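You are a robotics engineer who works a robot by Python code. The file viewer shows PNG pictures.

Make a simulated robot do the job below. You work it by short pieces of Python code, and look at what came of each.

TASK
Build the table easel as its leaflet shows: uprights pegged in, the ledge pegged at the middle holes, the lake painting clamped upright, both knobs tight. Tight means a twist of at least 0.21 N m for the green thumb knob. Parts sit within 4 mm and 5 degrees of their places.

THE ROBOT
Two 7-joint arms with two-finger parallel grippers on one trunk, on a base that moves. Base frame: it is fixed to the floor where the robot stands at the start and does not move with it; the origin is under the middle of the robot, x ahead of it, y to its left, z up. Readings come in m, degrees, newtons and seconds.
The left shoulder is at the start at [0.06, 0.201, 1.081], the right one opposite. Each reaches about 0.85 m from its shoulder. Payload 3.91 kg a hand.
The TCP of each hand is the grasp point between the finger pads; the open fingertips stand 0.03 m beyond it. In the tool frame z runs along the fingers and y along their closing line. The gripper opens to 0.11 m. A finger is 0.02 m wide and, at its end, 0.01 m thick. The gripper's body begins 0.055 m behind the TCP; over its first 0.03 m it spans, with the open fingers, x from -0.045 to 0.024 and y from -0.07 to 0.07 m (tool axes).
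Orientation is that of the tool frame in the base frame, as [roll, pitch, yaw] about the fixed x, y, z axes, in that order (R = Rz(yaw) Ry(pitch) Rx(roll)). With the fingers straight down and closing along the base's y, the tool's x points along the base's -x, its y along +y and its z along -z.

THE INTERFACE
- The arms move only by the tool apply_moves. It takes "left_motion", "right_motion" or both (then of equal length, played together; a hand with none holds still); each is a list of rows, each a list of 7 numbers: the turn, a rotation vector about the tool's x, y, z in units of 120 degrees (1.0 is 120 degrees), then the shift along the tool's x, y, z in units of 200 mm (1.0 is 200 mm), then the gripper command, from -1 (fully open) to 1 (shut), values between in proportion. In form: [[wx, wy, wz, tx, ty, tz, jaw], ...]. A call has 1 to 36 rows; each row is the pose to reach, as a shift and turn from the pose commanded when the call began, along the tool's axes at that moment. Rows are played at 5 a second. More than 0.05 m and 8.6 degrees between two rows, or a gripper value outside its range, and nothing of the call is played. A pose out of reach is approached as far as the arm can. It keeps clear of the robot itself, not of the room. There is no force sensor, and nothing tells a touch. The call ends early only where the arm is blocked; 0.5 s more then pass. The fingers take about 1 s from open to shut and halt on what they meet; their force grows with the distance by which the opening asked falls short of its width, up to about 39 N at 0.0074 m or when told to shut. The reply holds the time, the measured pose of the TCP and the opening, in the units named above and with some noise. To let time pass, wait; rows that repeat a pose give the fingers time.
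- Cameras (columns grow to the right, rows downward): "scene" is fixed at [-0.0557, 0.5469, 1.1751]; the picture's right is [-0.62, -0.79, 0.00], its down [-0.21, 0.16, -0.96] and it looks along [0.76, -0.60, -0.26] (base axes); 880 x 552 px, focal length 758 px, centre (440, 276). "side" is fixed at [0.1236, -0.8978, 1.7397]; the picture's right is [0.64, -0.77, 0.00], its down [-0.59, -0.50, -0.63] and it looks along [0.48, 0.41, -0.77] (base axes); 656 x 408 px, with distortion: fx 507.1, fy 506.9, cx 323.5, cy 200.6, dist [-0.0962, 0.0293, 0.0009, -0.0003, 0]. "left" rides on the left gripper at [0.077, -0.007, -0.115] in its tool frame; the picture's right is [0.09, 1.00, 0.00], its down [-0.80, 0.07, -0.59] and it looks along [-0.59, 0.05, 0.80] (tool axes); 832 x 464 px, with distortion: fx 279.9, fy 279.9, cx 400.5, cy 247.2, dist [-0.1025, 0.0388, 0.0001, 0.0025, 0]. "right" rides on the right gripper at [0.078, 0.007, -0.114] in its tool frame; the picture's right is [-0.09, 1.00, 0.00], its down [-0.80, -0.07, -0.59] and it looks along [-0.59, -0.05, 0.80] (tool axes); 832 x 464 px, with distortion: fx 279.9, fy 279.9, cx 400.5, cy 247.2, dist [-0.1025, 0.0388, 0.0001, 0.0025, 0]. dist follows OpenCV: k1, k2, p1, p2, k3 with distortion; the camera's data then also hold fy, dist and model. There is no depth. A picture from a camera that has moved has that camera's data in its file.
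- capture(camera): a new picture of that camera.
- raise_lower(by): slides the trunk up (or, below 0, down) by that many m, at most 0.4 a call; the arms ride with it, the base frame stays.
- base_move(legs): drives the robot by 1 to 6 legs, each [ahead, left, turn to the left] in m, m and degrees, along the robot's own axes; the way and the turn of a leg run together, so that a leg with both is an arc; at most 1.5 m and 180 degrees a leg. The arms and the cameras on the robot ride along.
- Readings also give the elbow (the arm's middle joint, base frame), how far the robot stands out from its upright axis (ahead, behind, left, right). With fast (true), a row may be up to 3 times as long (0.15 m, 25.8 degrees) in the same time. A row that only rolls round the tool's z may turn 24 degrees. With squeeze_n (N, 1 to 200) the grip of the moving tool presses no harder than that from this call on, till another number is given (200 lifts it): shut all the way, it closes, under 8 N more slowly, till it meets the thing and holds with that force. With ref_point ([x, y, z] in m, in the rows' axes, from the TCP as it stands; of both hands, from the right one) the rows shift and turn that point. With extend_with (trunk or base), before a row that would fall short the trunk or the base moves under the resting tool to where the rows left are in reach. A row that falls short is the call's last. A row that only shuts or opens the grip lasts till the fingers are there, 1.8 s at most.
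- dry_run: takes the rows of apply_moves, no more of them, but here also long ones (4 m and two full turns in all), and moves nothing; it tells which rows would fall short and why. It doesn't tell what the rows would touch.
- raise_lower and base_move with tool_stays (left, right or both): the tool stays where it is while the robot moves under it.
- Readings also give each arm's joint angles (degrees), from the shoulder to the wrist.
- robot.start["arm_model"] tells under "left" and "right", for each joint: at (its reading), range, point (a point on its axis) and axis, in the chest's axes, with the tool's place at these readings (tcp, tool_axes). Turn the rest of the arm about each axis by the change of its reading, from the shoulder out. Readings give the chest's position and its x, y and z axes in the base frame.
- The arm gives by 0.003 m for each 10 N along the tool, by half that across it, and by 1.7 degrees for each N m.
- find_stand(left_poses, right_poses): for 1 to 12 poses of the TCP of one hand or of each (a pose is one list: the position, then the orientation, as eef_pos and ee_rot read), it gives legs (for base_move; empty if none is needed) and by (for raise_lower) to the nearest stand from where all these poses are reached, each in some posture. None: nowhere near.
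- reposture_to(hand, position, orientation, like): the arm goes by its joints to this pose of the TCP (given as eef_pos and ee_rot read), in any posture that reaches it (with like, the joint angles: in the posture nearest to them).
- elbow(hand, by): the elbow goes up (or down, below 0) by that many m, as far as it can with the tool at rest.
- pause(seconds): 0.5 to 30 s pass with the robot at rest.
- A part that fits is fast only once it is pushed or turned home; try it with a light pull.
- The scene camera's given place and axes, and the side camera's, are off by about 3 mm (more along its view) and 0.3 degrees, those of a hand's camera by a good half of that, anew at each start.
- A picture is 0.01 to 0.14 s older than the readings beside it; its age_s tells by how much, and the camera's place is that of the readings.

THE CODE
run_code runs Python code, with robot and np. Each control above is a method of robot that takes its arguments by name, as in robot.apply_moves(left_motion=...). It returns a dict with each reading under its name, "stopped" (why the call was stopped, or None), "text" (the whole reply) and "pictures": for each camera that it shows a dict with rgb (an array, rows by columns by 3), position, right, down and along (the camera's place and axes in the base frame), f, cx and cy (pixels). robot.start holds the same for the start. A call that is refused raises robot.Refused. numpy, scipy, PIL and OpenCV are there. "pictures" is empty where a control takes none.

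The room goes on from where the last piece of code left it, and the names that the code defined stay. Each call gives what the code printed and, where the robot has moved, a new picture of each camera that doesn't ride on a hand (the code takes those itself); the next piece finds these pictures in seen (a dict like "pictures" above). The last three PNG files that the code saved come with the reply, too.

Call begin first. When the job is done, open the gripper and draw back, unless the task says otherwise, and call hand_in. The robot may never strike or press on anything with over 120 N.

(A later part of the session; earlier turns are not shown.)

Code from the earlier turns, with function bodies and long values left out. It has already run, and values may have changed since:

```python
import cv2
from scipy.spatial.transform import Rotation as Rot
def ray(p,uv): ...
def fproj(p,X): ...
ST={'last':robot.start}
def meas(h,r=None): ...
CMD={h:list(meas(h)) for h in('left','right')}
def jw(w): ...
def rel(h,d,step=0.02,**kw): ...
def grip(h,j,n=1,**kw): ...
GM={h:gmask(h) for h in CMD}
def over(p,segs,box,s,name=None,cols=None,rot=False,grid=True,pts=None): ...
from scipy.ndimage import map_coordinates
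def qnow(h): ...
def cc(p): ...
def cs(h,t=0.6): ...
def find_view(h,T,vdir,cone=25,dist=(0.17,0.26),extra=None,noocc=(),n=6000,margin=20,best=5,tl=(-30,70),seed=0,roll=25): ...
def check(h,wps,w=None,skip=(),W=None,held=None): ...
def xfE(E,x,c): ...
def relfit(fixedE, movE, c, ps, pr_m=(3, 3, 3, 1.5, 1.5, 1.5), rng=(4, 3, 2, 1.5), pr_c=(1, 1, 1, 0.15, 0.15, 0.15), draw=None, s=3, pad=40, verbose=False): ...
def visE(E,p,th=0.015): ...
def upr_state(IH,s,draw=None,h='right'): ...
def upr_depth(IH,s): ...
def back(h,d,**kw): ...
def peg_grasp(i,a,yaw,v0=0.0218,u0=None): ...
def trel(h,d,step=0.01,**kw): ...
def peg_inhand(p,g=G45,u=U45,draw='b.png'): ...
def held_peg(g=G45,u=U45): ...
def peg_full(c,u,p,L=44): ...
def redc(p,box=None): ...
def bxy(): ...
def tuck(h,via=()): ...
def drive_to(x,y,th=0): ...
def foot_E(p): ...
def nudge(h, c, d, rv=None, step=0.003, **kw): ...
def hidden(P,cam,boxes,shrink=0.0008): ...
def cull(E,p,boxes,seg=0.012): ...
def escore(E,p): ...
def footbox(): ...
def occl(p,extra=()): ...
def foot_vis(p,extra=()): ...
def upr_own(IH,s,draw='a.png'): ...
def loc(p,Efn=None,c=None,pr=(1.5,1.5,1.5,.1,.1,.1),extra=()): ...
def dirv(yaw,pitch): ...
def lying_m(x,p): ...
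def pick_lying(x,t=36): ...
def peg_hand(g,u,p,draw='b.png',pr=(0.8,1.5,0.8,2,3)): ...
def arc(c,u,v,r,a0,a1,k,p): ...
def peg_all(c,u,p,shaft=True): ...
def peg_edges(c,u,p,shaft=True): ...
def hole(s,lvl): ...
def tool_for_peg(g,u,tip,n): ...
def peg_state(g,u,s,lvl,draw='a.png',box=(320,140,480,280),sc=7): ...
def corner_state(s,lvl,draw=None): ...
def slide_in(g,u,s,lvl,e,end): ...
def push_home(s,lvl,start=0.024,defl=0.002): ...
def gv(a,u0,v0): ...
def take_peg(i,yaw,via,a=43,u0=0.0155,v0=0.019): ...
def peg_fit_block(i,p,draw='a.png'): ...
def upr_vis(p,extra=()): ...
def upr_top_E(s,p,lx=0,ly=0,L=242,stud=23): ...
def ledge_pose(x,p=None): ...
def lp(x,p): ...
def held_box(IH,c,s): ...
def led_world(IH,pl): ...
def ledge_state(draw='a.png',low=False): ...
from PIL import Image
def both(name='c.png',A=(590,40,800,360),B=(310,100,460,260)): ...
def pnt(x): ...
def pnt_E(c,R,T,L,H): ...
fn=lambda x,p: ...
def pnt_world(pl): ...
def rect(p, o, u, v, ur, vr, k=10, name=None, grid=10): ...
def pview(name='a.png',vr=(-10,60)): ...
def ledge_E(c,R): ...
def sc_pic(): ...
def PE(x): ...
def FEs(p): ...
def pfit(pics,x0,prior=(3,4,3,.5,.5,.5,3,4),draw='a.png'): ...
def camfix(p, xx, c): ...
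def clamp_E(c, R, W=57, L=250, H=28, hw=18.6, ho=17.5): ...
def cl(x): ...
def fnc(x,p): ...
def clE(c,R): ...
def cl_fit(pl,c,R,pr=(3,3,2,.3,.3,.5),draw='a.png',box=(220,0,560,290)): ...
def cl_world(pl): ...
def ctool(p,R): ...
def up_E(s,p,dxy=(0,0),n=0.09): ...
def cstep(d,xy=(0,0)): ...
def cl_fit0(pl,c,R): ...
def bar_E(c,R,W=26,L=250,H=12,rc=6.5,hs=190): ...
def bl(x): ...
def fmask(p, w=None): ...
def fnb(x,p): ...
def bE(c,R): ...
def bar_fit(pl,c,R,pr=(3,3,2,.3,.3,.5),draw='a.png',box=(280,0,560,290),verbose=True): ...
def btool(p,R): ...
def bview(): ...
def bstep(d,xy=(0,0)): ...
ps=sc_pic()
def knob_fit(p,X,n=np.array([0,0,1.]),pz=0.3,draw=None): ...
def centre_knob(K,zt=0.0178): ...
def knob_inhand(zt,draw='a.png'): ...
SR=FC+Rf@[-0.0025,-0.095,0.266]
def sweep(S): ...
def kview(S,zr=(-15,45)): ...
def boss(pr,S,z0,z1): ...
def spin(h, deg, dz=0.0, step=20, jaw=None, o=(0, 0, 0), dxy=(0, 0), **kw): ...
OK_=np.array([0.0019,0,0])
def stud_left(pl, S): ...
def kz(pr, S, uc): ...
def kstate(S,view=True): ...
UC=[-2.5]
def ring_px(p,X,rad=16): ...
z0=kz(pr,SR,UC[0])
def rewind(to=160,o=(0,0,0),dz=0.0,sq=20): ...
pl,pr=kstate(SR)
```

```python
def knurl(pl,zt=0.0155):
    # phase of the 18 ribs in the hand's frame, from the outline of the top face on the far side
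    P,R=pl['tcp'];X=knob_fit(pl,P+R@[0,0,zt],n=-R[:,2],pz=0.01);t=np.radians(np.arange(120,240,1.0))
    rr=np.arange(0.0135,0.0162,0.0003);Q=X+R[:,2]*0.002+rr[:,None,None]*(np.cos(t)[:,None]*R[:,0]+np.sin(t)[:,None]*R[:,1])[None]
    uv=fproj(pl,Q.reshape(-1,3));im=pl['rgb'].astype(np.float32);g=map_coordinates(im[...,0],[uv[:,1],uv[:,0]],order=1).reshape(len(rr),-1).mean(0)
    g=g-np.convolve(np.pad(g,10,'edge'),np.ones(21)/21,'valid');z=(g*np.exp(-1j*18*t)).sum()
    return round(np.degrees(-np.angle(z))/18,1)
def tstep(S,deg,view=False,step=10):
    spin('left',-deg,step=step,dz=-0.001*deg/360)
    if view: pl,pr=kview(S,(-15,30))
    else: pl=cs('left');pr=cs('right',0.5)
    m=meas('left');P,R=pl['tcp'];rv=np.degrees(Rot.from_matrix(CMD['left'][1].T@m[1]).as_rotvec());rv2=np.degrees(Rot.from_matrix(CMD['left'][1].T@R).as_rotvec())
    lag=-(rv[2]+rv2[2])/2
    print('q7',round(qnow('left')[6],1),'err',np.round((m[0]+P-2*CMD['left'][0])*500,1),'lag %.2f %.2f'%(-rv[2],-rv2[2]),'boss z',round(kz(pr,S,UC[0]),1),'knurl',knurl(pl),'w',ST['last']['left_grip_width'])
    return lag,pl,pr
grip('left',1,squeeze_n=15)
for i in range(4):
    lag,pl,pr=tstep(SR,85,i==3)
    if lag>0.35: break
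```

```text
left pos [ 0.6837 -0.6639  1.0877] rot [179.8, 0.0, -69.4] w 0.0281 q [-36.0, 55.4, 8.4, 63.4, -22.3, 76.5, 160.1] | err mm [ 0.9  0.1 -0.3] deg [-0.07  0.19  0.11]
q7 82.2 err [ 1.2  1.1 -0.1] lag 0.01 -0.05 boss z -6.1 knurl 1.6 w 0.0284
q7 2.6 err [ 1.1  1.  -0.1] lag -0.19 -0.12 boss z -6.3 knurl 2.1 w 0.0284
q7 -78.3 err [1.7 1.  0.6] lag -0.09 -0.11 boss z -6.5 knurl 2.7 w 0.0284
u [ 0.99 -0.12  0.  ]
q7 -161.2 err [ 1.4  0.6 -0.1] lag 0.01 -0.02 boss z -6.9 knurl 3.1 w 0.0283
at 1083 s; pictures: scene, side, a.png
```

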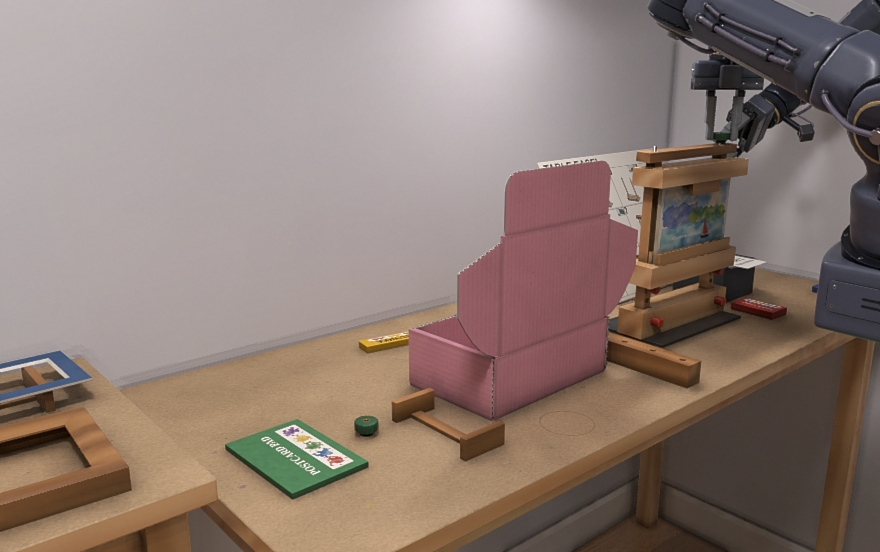

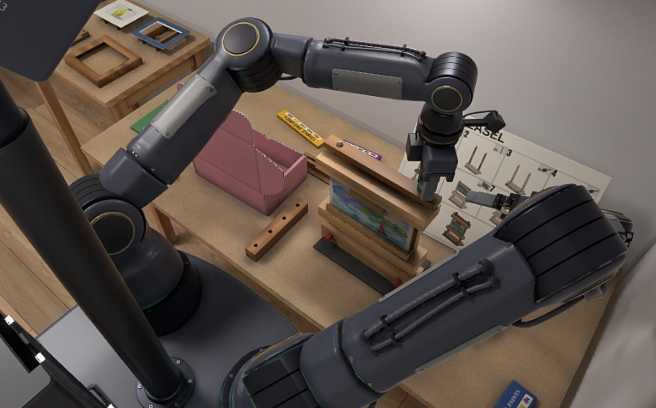

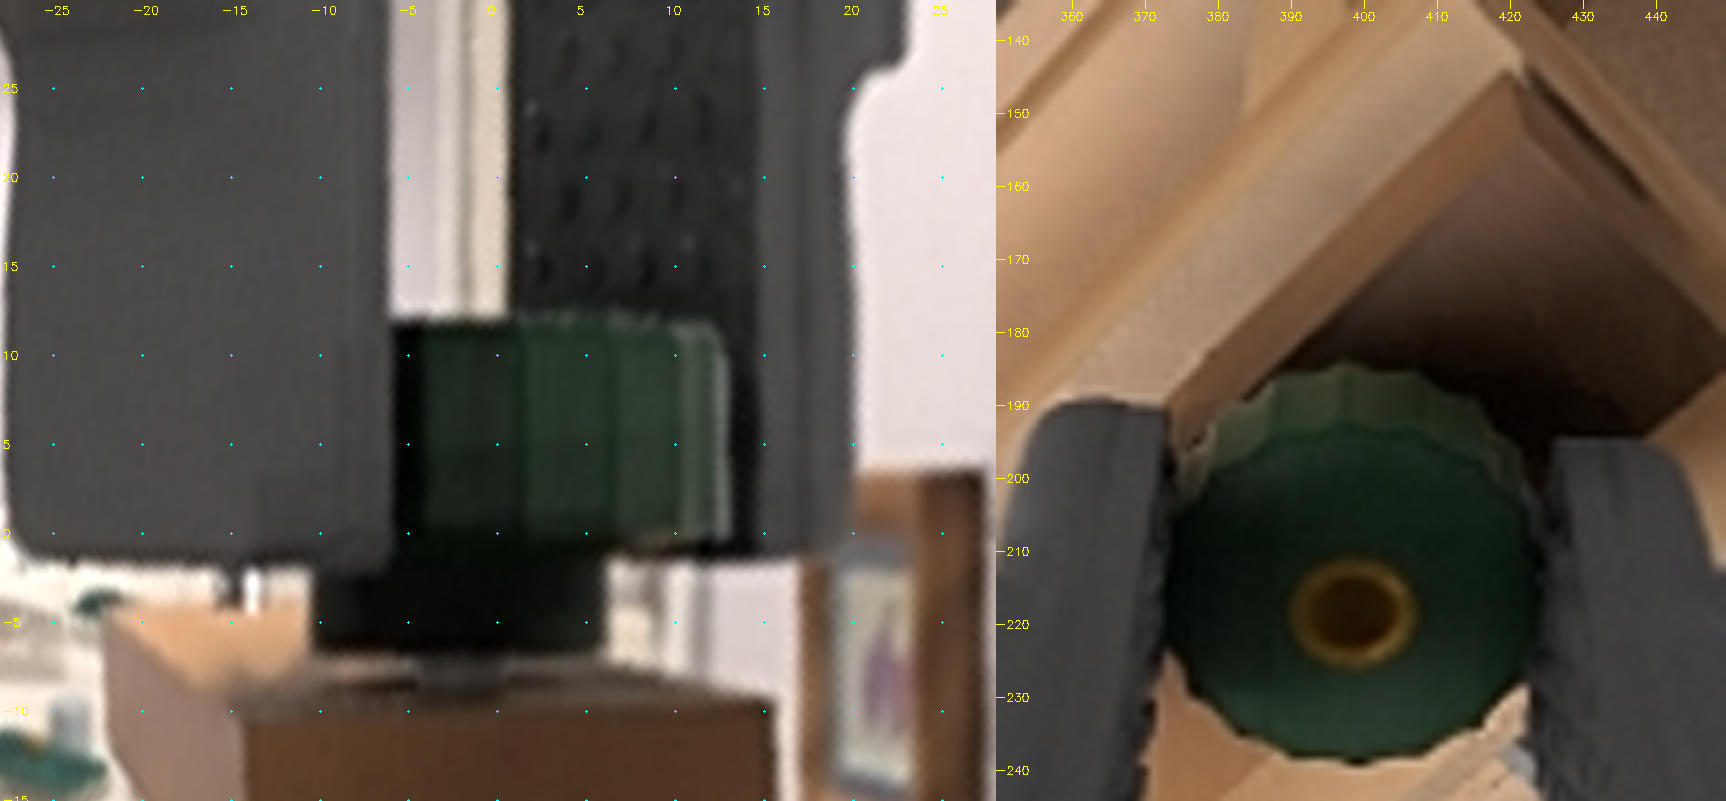

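```python
e=rewind();grip('left',1,squeeze_n=15,quiet=True)
for i in range(6):
    lag,pl,pr=tstep(SR,56,i==5)
    if lag>0.25: break
```

```text
open: ring [ 0.03  0.47 15.5 ] q [-36.  55.   9.  64. -23.  76. 161.]
q7 109.7 err [1.7 0.6 0.5] lag 0.10 -0.01 boss z -7.0 knurl 2.8 w 0.0289
q7 57.2 err [1.1 0.3 0.4] lag -0.20 -0.22 boss z -7.2 knurl 2.1 w 0.0286
q7 5.0 err [1.  1.1 0.5] lag -0.20 -0.13 boss z -7.3 knurl 2.2 w 0.0286
q7 -48.0 err [2.2 1.1 0.1] lag 0.10 0.06 boss z -7.4 knurl 0.4 w 0.0286
q7 -102.5 err [ 2.   0.4 -0.6] lag -0.20 -0.20 boss z -7.5 knurl 0.2 w 0.0284
u [ 0.99 -0.12  0.  ]
q7 -156.3 err [2.9 0.2 0.1] lag -0.10 -0.02 boss z -7.5 knurl 0.2 w 0.0284
at 1106 s; pictures: scene, side, a.png
```

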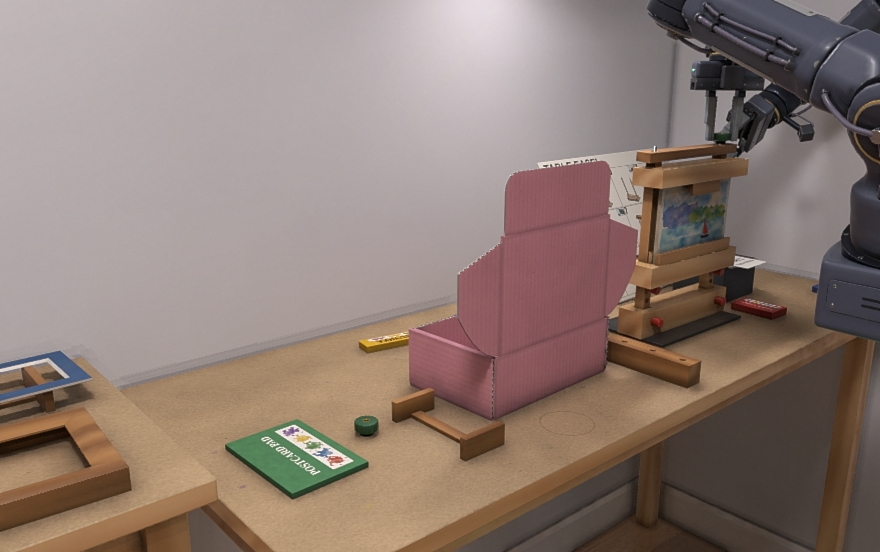

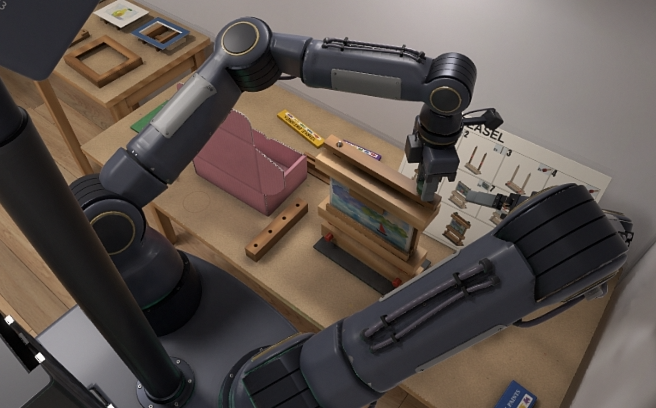

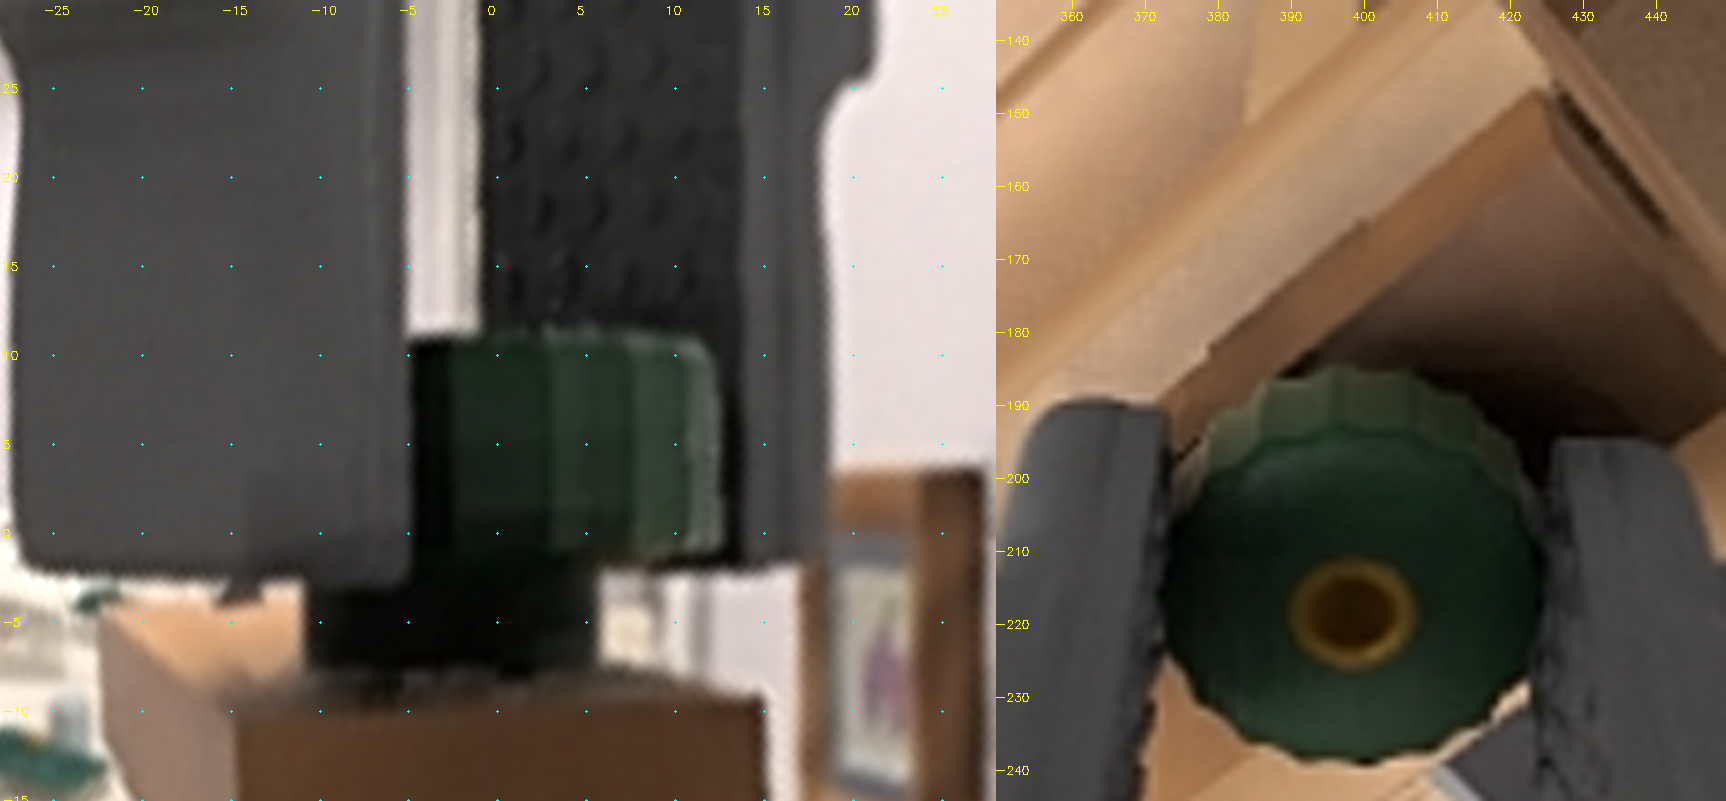

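```python
e=rewind();grip('left',1,squeeze_n=15,quiet=True)
k0=knurl(cs('left'));print(k0)
for i in range(18):
    lag,pl,pr=tstep(SR,18,False,step=6);k=knurl(pl)
    if lag>0.25 or (i>0 and abs((k-k0+10)%20-10)>3.5): break
    k0=k
pl,pr=kview(SR,(-15,30))
```

```text
open: ring [-0.67  0.33 15.5 ] q [-36.  56.   9.  64. -23.  76. 161.]
-4.3
q7 144.4 err [2.3 0.3 0.4] lag -0.23 -0.23 boss z -7.8 knurl -3.8 w 0.0286
q7 127.9 err [1.2 1.8 0.2] lag -0.13 -0.02 boss z -9.0 knurl -4.6 w 0.0286
q7 111.1 err [1.1 1.2 0.2] lag 0.07 -0.03 boss z -9.9 knurl -4.3 w 0.0286
q7 94.7 err [ 0.9  0.8 -0.2] lag -0.13 -0.18 boss z -9.9 knurl -4.9 w 0.0286
q7 77.8 err [-0.3  1.9  1. ] lag -0.23 -0.21 boss z -8.8 knurl -3.7 w 0.0285
q7 61.5 err [1.3 0.4 0. ] lag -0.03 -0.03 boss z -9.9 knurl -4.7 w 0.0285
q7 44.3 err [ 1.4  0.6 -0.2] lag -0.13 -0.19 boss z -9.9 knurl -4.5 w 0.0285
q7 27.4 err [2.1 1.2 0.5] lag 0.17 0.07 boss z -9.9 knurl -4.3 w 0.0285
q7 10.9 err [0.5 1.2 0.1] lag -0.13 -0.25 boss z -8.7 knurl -3.8 w 0.0285
q7 -6.5 err [1.2 1.  0.4] lag 0.17 0.02 boss z -9.9 knurl -5.4 w 0.0285
q7 -23.5 err [0.7 1.1 0.2] lag -0.13 -0.14 boss z -8.7 knurl -4.1 w 0.0285
q7 -40.9 err [0.8 0.9 0.2] lag -0.13 -0.21 boss z -8.6 knurl -8.0 w 0.0285
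u [ 0.99 -0.12  0.  ]
at 1139 s; pictures: scene, side, a.png
```

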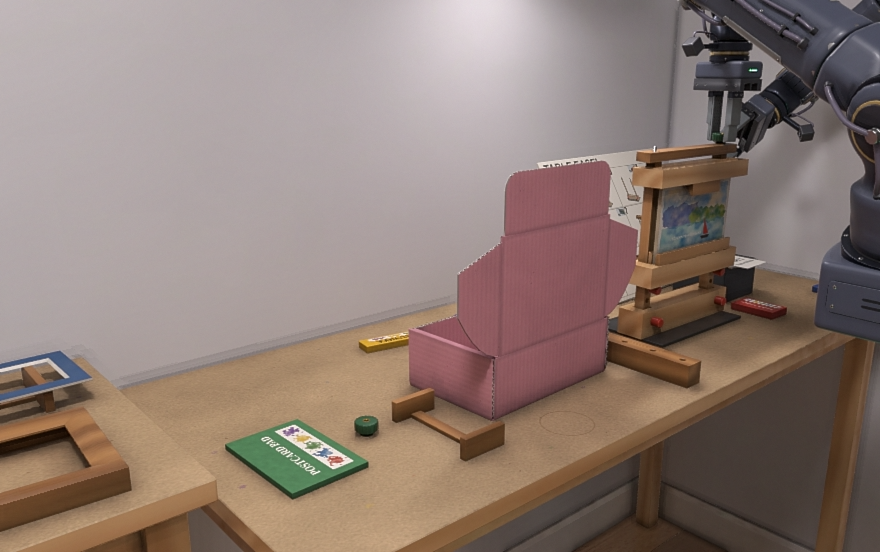

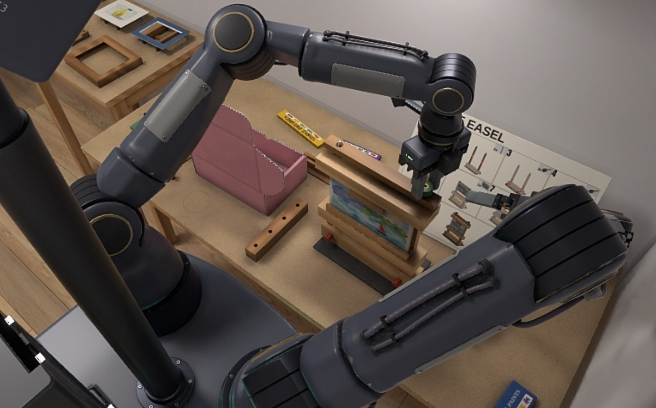

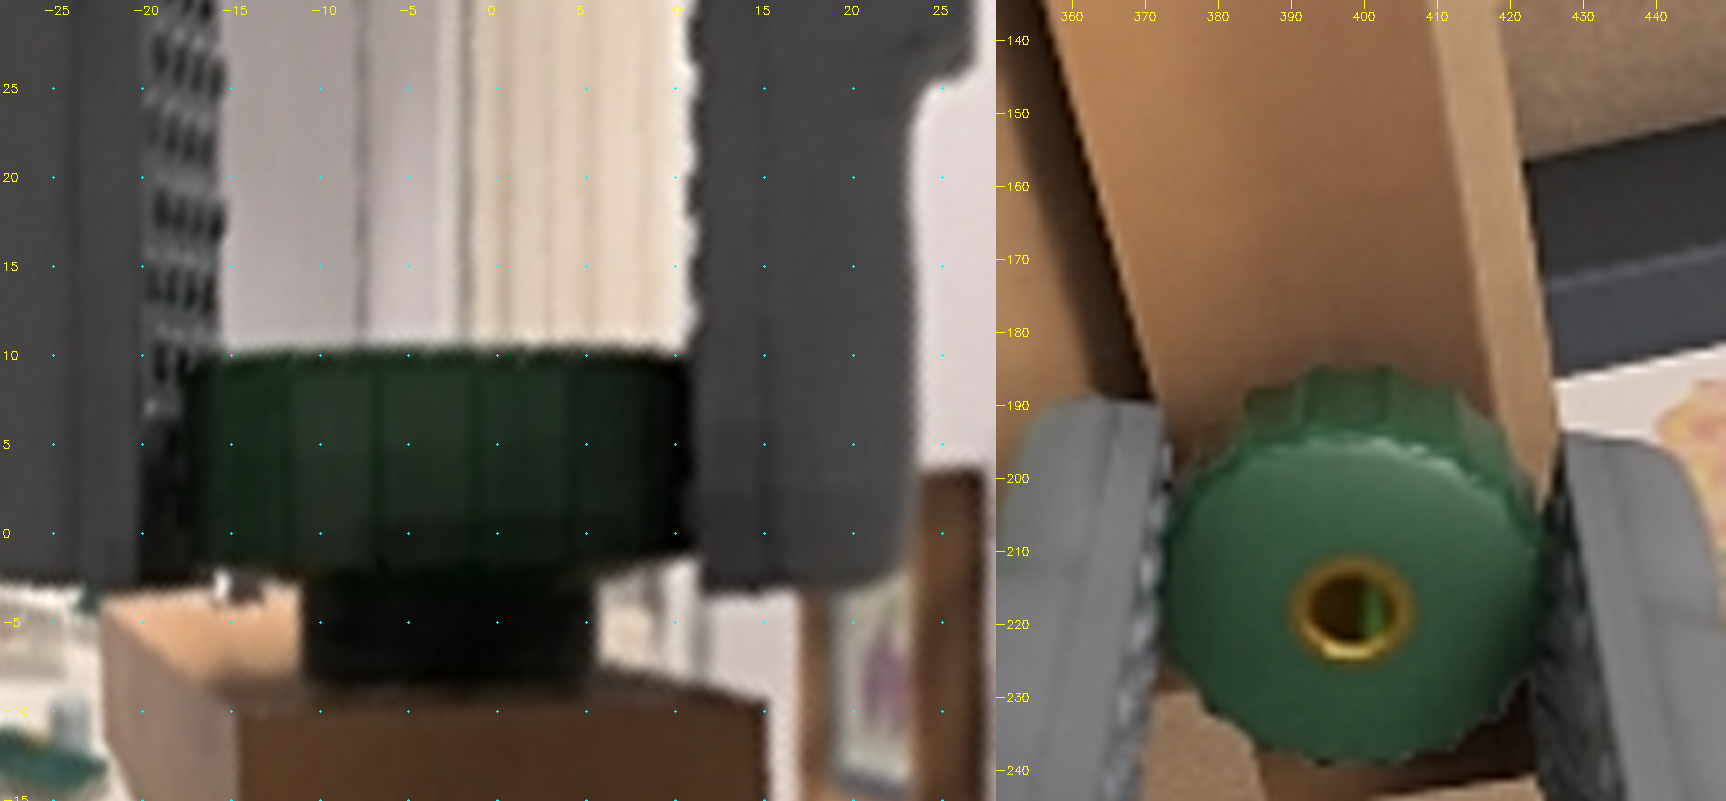

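```python
KP=[]
for i in range(12):
    lag,pl,pr=tstep(SR,9,False,step=4.5);KP.append(pl)
    if lag>0.3: break
Image.fromarray(np.hstack([over(p,[],(368,178,430,245),4.5,grid=False) for p in KP[-6:]])).save('a.png')
```

```text
q7 -49.5 err [ 1.3  2.2 -0.4] lag 0.07 0.02 boss z -8.5 knurl -5.8 w 0.0285
q7 -57.6 err [1.5 1.6 0. ] lag 0.07 0.10 boss z -8.5 knurl -5.6 w 0.0285
q7 -66.7 err [1.7 1.3 0.3] lag -0.13 -0.20 boss z -8.5 knurl -6.0 w 0.0285
q7 -75.3 err [1.  1.7 0.8] lag -0.13 -0.15 boss z -8.5 knurl -5.9 w 0.0285
q7 -83.8 err [1.8 1.5 0.1] lag 0.27 0.16 boss z -8.5 knurl -5.9 w 0.0285
q7 -93.1 err [2.3 1.1 0.1] lag -0.03 -0.08 boss z -8.5 knurl -6.2 w 0.0285
q7 -101.6 err [1.2 0.9 0.3] lag -0.03 -0.28 boss z -8.6 knurl -5.7 w 0.0284
q7 -110.1 err [1.9 0.8 0.4] lag 0.37 0.22 boss z -8.5 knurl -6.2 w 0.0284
q7 -118.7 err [ 1.   1.4 -0.1] lag 0.07 0.09 boss z -9.9 knurl 7.9 w 0.0284
q7 -127.3 err [2.6 0.8 0.4] lag 0.37 0.28 boss z -9.9 knurl -9.3 w 0.0285
at 1158 s; pictures: scene, side, a.png
```

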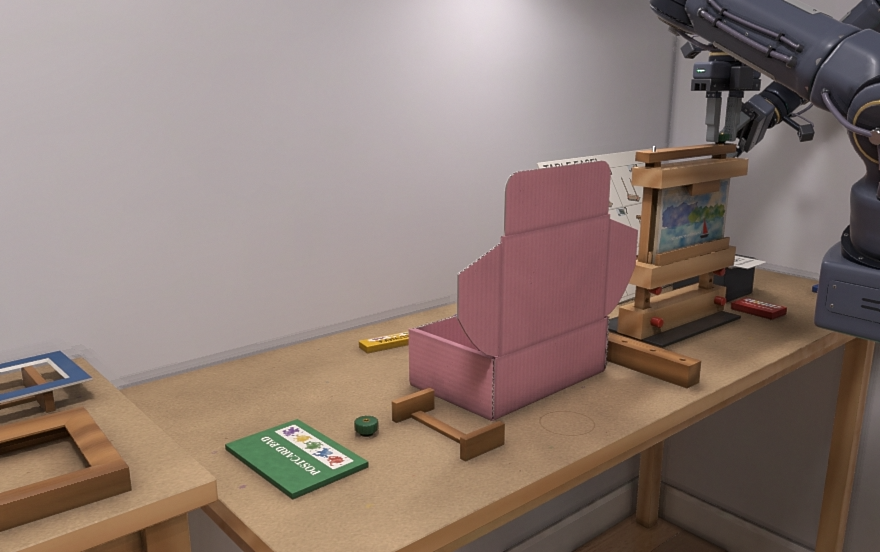

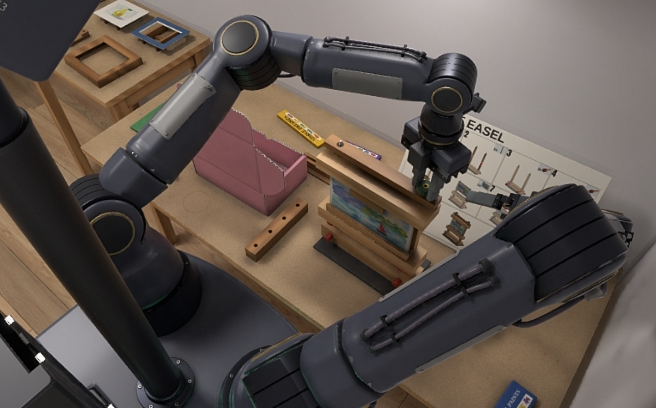

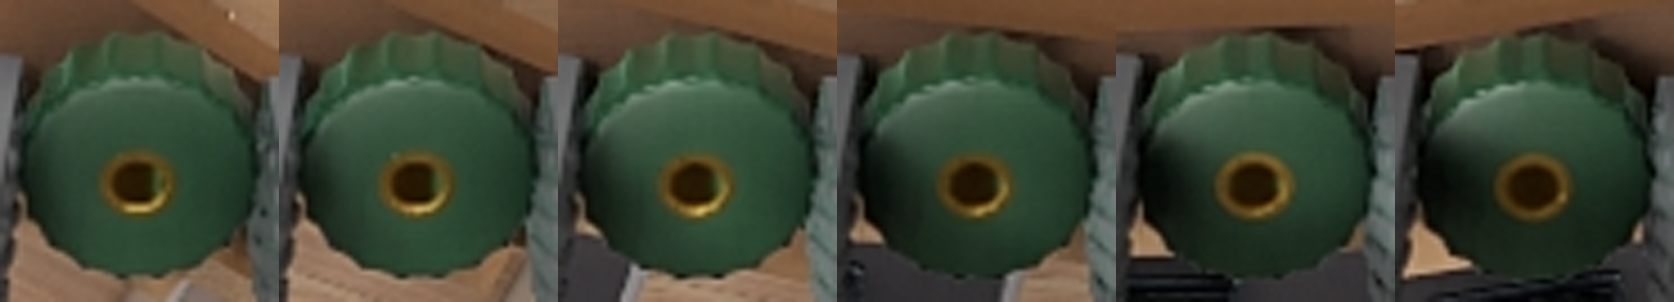

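```python
def knurl(pl,zt=0.0155):
    # phase of the ribs on the camera's side of the knob, in the hand's frame
    P,R=pl['tcp'];X=knob_fit(pl,P+R@[0,0,zt],n=-R[:,2],pz=0.01);t=np.radians(np.arange(-50,50,1.0))
    zz=np.arange(0.004,0.0115,0.001);Q=X+zz[:,None,None]*R[:,2]+0.0147*(np.cos(t)[:,None]*R[:,0]+np.sin(t)[:,None]*R[:,1])[None]
    uv=fproj(pl,Q.reshape(-1,3));im=np.log(pl['rgb'].astype(np.float32).sum(2)+10);g=map_coordinates(im,[uv[:,1],uv[:,0]],order=1).reshape(len(zz),-1).mean(0)
    g=g-np.convolve(np.pad(g,10,'edge'),np.ones(21)/21,'valid');z=(g*np.hanning(len(g))*np.exp(-1j*18*t)).sum()
    return round(np.degrees(-np.angle(z))/18,1)
print([knurl(p) for p in KP])
def cam_turn(p0,p1):
    # turn of the hand about its z between two pictures, from far background points
    g0,g1=[cv2.cvtColor(np.ascontiguousarray(p['rgb']),cv2.COLOR_RGB2GRAY) for p in(p0,p1)]
    m=(GM['left']>0).astype(np.uint8)*255;m[:,290:520]=0;m=cv2.erode(m,np.ones((15,15),np.uint8))
    a=cv2.goodFeaturesToTrack(g0,300,0.02,6,mask=m);b,st,er=cv2.calcOpticalFlowPyrLK(g0,g1,a,None,winSize=(15,15),maxLevel=2)
    a=a[st[:,0]==1][:,0];b=b[st[:,0]==1][:,0];R=p0['tcp'][1];va=ray(p0,a)@R;vb=ray(p0,b)@R
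    va/=np.linalg.norm(va,axis=1,keepdims=True);vb/=np.linalg.norm(vb,axis=1,keepdims=True);w=np.ones(len(a))
    for it in range(6):
        r,_=Rot.align_vectors(va,vb,weights=w);e=np.linalg.norm(r.apply(vb)-va,axis=1);w=1/(1+(e/0.0006)**2)
    return np.round(np.degrees(r.as_rotvec()),3),len(a)
def springback():
    p0=cs('left');m0=meas('left');q0=qnow('left');grip('left',jw(0.044),quiet=True);p1=cs('left');m1=meas('left')
    print('spring-back: picture',cam_turn(p0,p1),'reading',np.round(np.degrees(Rot.from_matrix(m0[1].T@m1[1]).as_rotvec()),2),'dq',np.round(qnow('left')-q0,1));return p0,p1
p0,p1=springback()
e=rewind(to=120)
```

```text
[np.float64(-5.1), np.float64(-4.9), np.float64(-5.1), np.float64(-4.8), np.float64(-3.7), np.float64(-2.5), np.float64(-3.0), np.float64(-2.1), np.float64(-2.9), np.float64(-5.2)]
spring-back: picture (array([-0.115, -0.139,  0.377]), 146) reading [0.1 0.  0.3] dq [ 0.1 -0.2  0.1  0.4 -0.1 -0.1  0. ]
open: ring [-1.58  0.76 15.5 ] q [-31.  57.  19.  64. -31.  78. 121.]
at 1164 s; pictures: scene, side
```

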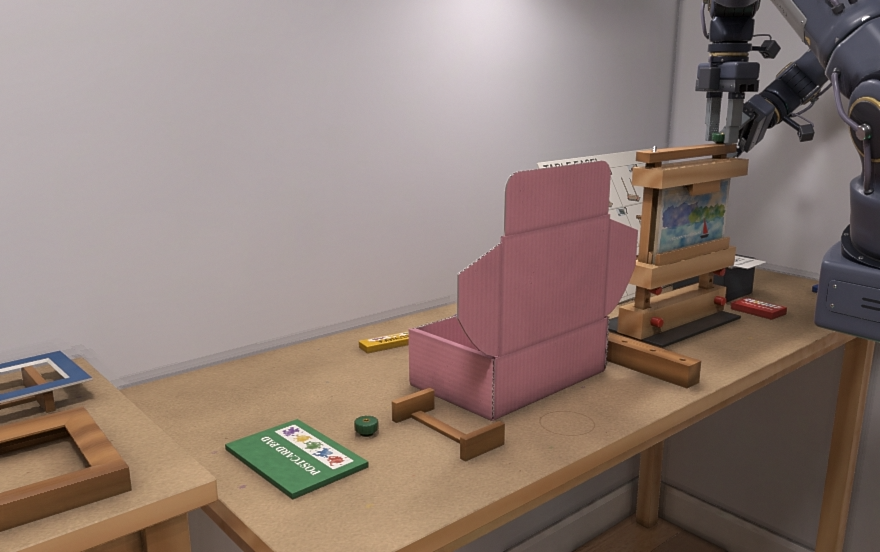

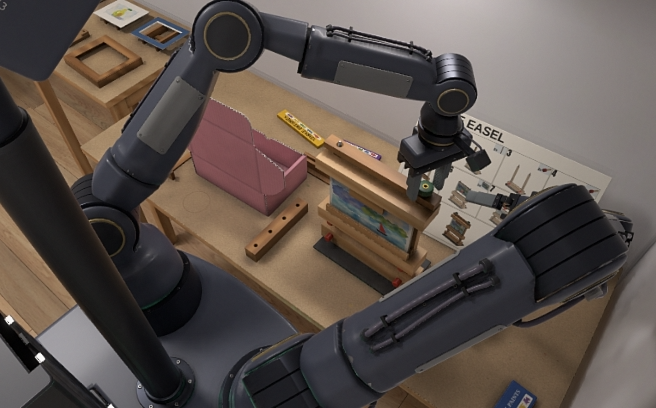

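```python
P,R=CMD['left'];d=R@np.array([-0.0012,0,0]);spin('left',20,step=10,dxy=d[:2],dz=0.0003)
pl=cs('left');P,R=pl['tcp'];print(np.round(R.T@(knob_fit(pl,P+R@[0,0,0.0155],n=-R[:,2],pz=0.01)-P)*1e3,2))
grip('left',1,squeeze_n=25,quiet=True);KP=[cs('left')];print(knurl(KP[0]));L=[]
for i in range(12):
    lag,pl,pr=tstep(SR,6,False,step=3);KP.append(pl);L.append(lag)
    if lag>0.8 or np.mean(L[-2:])>0.6: break
Image.fromarray(np.hstack([over(p,[],(368,178,430,245),4.5,grid=False) for p in KP[-6:]])).save('a.png')
```

```text
[ 0.16  1.03 15.5 ]
2.6
q7 133.5 err [ 1.   0.6 -1.1] lag 0.12 0.06 boss z -9.9 knurl 6.4 w 0.0286
q7 128.7 err [ 1.7  0.7 -0.7] lag 0.12 0.06 boss z -8.7 knurl 4.3 w 0.0286
q7 123.1 err [ 1.5  1.4 -0.7] lag 0.02 -0.04 boss z -8.7 knurl 5.1 w 0.0286
q7 117.4 err [ 0.5  0.9 -0.3] lag -0.18 -0.08 boss z -8.7 knurl 5.8 w 0.0286
q7 112.0 err [ 1.2  2.3 -1. ] lag 0.02 0.14 boss z -8.7 knurl 6.3 w 0.0286
q7 106.3 err [ 0.6  0.6 -0.4] lag -0.08 0.03 boss z -8.8 knurl 4.0 w 0.0286
q7 100.5 err [ 0.9  0.7 -1. ] lag -0.08 -0.06 boss z -8.8 knurl 3.9 w 0.0286
q7 95.0 err [ 0.5  1.1 -1. ] lag -0.08 0.07 boss z -8.8 knurl 4.2 w 0.0286
q7 89.7 err [ 0.6 -0.1 -0.4] lag 0.32 0.30 boss z -8.8 knurl 4.3 w 0.0286
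q7 83.7 err [ 1.   0.2 -0.9] lag 0.12 0.04 boss z -8.8 knurl 2.3 w 0.0286
q7 78.7 err [ 1.3  1.9 -0.3] lag 0.32 0.20 boss z -9.9 knurl -1.5 w 0.0284
q7 73.0 err [ 0.9  1.3 -0.8] lag 0.22 0.16 boss z -9.9 knurl -7.6 w 0.0282
at 1190 s; pictures: scene, side, a.png
```

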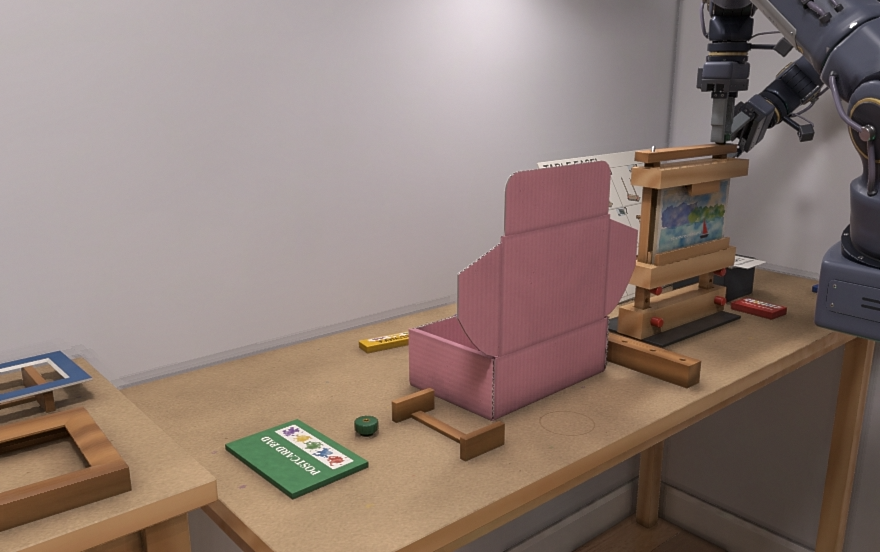

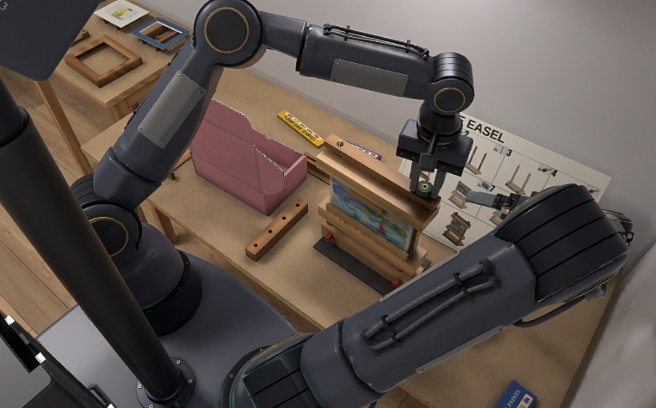

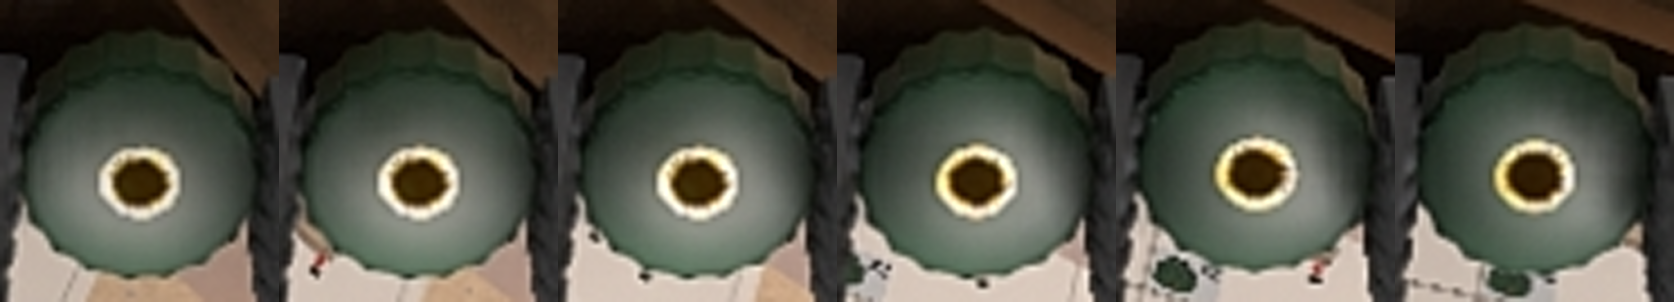

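```python
p0,p1=springback()
spin('left',-50,step=10)
pl=cs('left');P,R=pl['tcp'];print(np.round(R.T@(knob_fit(pl,P+R@[0,0,0.0155],n=-R[:,2],pz=0.01)-P)*1e3,2))
grip('left',1,squeeze_n=200,quiet=True);KP=[cs('left')];k0=knurl(KP[0]);print(k0);L=[];slip=0
for i in range(10):
    lag,pl,pr=tstep(SR,3,False,step=1.5);KP.append(pl);L.append(lag);k=knurl(pl);slip+=(k0-k+10)%20-10;k0=k
    if lag>0.8 or slip>8: break
Image.fromarray(np.hstack([over(p,[],(368,178,430,245),4.5,grid=False) for p in KP[-6:]])).save('a.png')
p0,p1=springback()
```

```text
spring-back: picture (array([-0.088,  0.075, -0.   ]), 179) reading [-0.1  0.1 -0. ] dq [-0.1  0.   0.  -0.1  0.   0.2  0. ]
[-0.82 -0.74 15.5 ]
-7.5
q7 23.2 err [-0.1  1.3 -0.2] lag 0.22 0.01 boss z -9.9 knurl -8.9 w 0.0284
q7 20.2 err [ 0.6  1.6 -0.3] lag 0.02 0.03 boss z -9.9 knurl -9.3 w 0.0284
q7 17.8 err [-0.   1.4 -0.5] lag 0.42 0.31 boss z -9.9 knurl -9.9 w 0.0284
q7 14.8 err [ 0.4  1.2 -0.3] lag 0.52 0.34 boss z -9.9 knurl 10.0 w 0.0284
q7 12.0 err [ 0.3  1.4 -0.8] lag 0.32 0.41 boss z -9.9 knurl -9.9 w 0.0284
q7 9.0 err [-0.   1.8 -0.1] lag 0.12 0.16 boss z -8.8 knurl 9.8 w 0.0284
q7 6.1 err [-0.   1.2 -0.5] lag 0.12 0.20 boss z -9.9 knurl -10.0 w 0.0284
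q7 3.7 err [ 0.7  1.3 -0.2] lag 0.12 0.10 boss z -9.9 knurl 9.6 w 0.0284
q7 0.7 err [ 2.4  1.7 -0. ] lag 0.22 0.24 boss z -9.9 knurl 9.3 w 0.0284
q7 -2.2 err [2.  1.2 0.3] lag 0.12 0.13 boss z -9.9 knurl 8.8 w 0.0284
spring-back: picture (array([ 0.463, -0.04 , -0.125]), 140) reading [ 0.3 -0.   0.1] dq [ 0.3  0.1  0.2  0.1  0.3 -0.1 -0.2]
at 1216 s; pictures: scene, side, a.png
```

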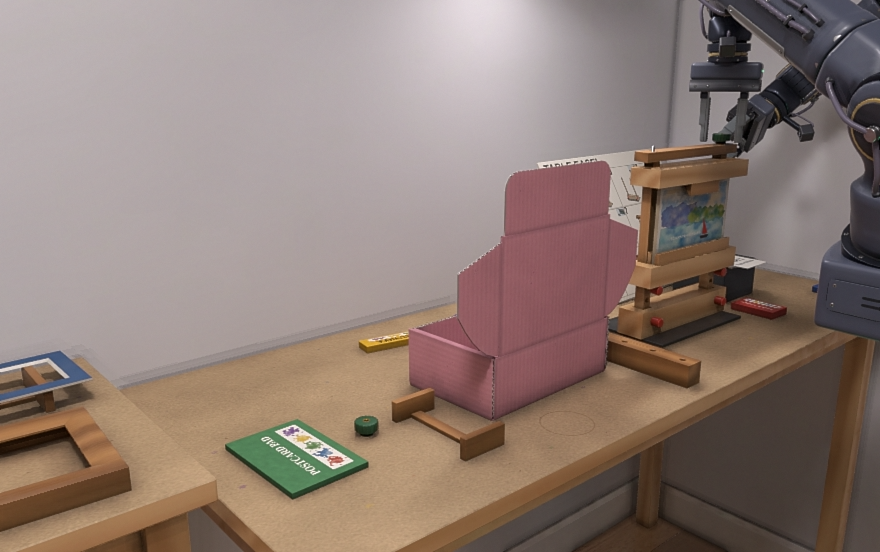

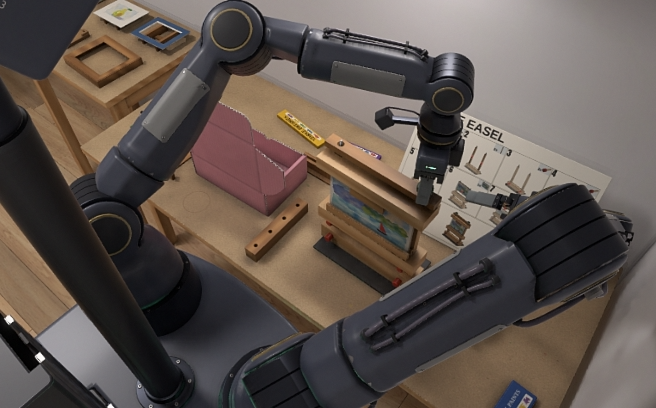

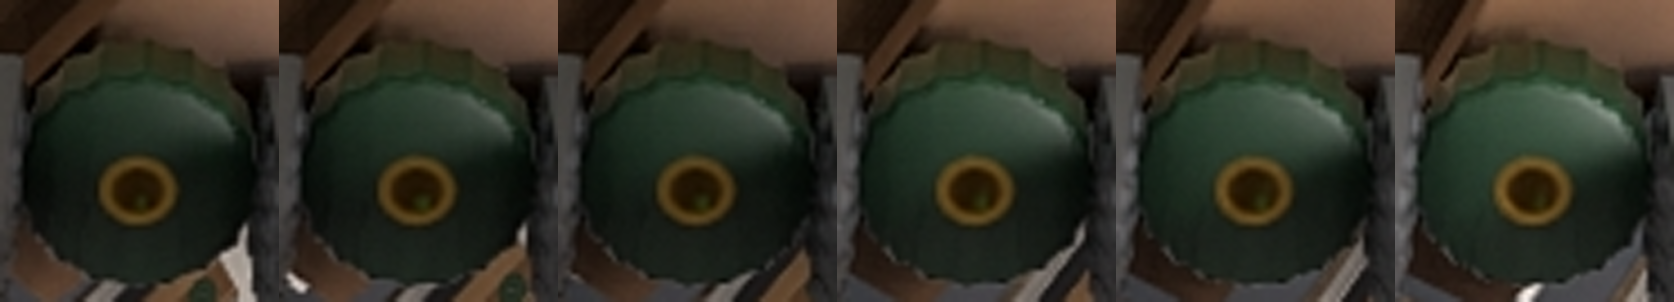

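```python
ps_now=sc_pic()
a=over(ps,[],(600,135,760,350),4.4,grid=True);b=over(ps_now,[],(600,135,760,350),4.4,grid=True)
Image.fromarray(np.hstack([a,b])).save('a.png')
def lagrun(n,deg,step,label=''):
    out=[]
    for i in range(n):
        spin('left',-deg,step=step);pl=cs('left');m=meas('left')
        out.append([-np.degrees(Rot.from_matrix(CMD['left'][1].T@r).as_rotvec())[2] for r in(m[1],pl['tcp'][1])]+[knurl(pl),qnow('left')[6]])
    out=np.array(out);print(label,'lag',np.round(out[:,:2].mean(1),2),'mean %.2f'%out[:,:2].mean(),'knurl',out[:,2],'q7',out[-1,3]);return out
spin('left',36,step=9);spin('left',-6,step=3)
base0=lagrun(10,3,1.5,'open')
```

```text
open lag [ 0.06 -0.07  0.01 -0.02 -0.02  0.09 -0.11 -0.17 -0.17  0.2 ] mean -0.02 knurl [-2.9 -6.6 -9.4  7.5  4.3  1.6 -2.4 -5.  -8.5  8.8] q7 -2.0
at 1231 s; pictures: scene, side, a.png
```

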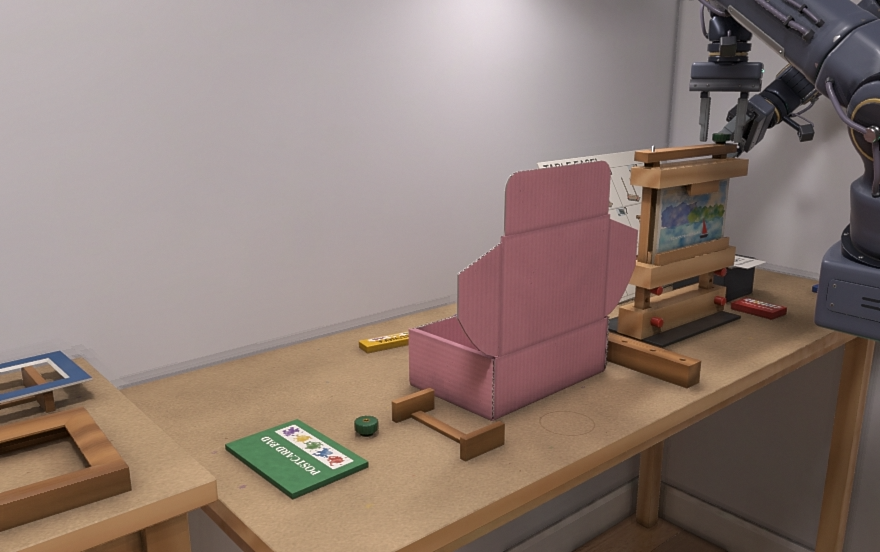

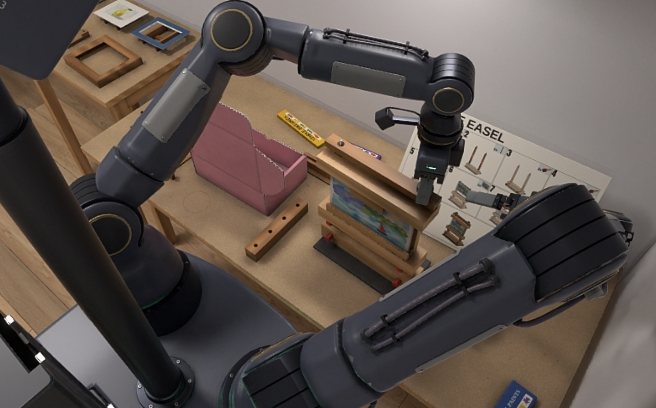

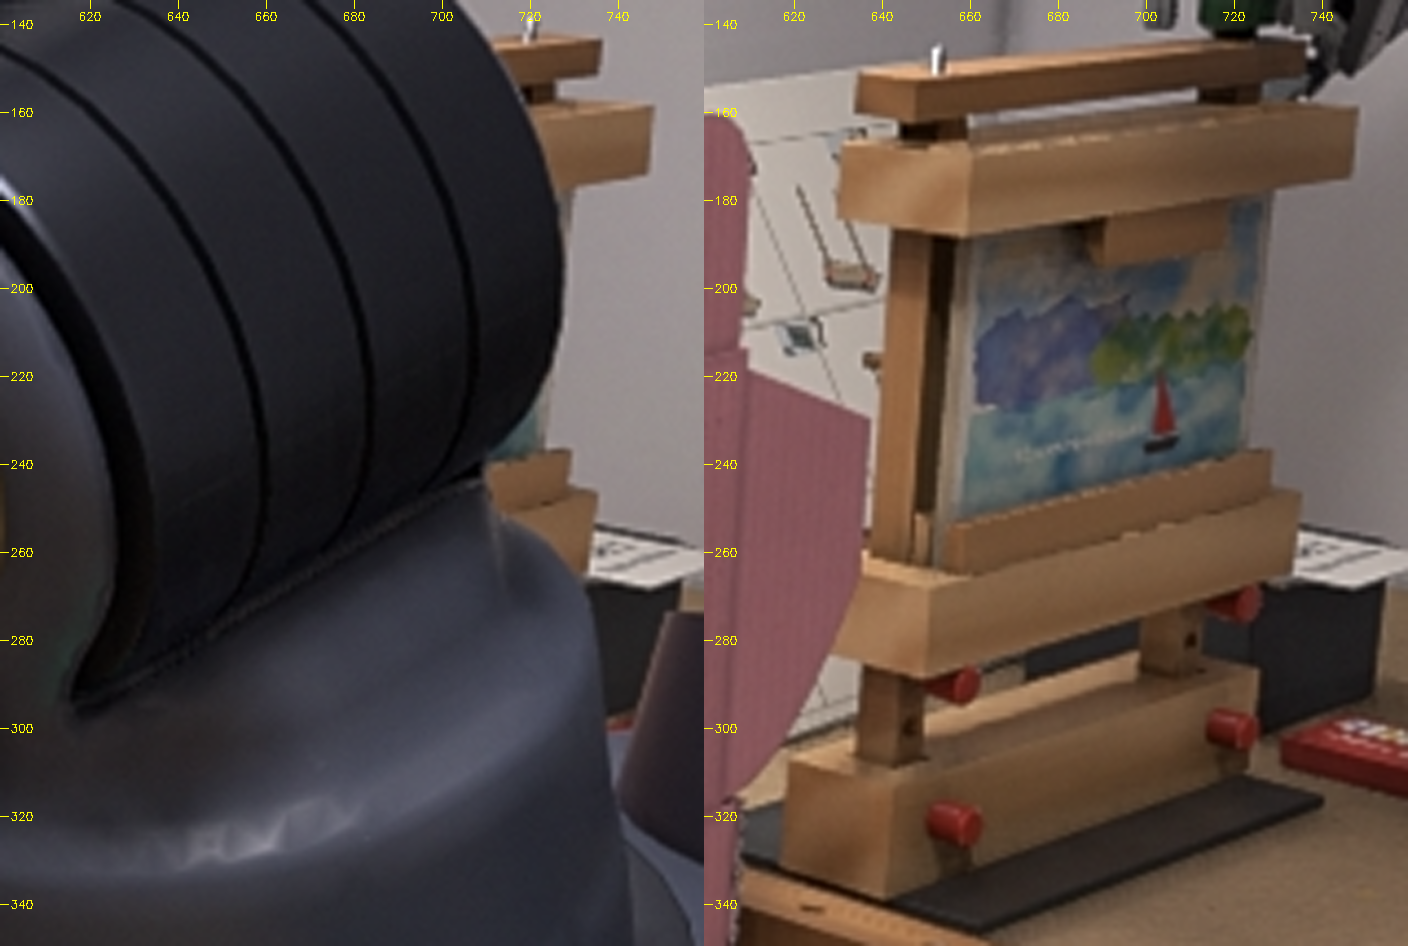

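```python
def recentre(turn=20):
    pl=cs('left');P,R=pl['tcp'];e=R.T@(knob_fit(pl,P+R@[0,0,0.0155],n=-R[:,2],pz=0.01)-P);d=R@(e-[-0.0002,0.00065,e[2]])
    spin('left',turn,step=5,dxy=d[:2]*0.9)
    pl=cs('left');P,R=pl['tcp'];e2=R.T@(knob_fit(pl,P+R@[0,0,0.0155],n=-R[:,2],pz=0.01)-P);print('ring',np.round(e*1e3,2),'->',np.round(e2*1e3,2))
spin('left',60,step=12);recentre(-15)
grip('left',1,squeeze_n=200,quiet=True);print(knurl(cs('left')))
r1=lagrun(8,4,2,'grip')
ps_now=sc_pic();over(ps_now,[],(600,250,760,350),8,'a.png')
```

```text
ring [-1.24 -0.29 15.5 ] -> [-0.03  0.28 15.5 ]
4.1
grip lag [0.12 0.38 0.34 0.4  0.26 0.37 0.34 0.21] mean 0.30 knurl [ 6.2 -7.2 -6.9 -5.9 -6.9 -6.9 -7.1 -6.9] q7 10.0
at 1247 s; pictures: scene, side, a.png
```

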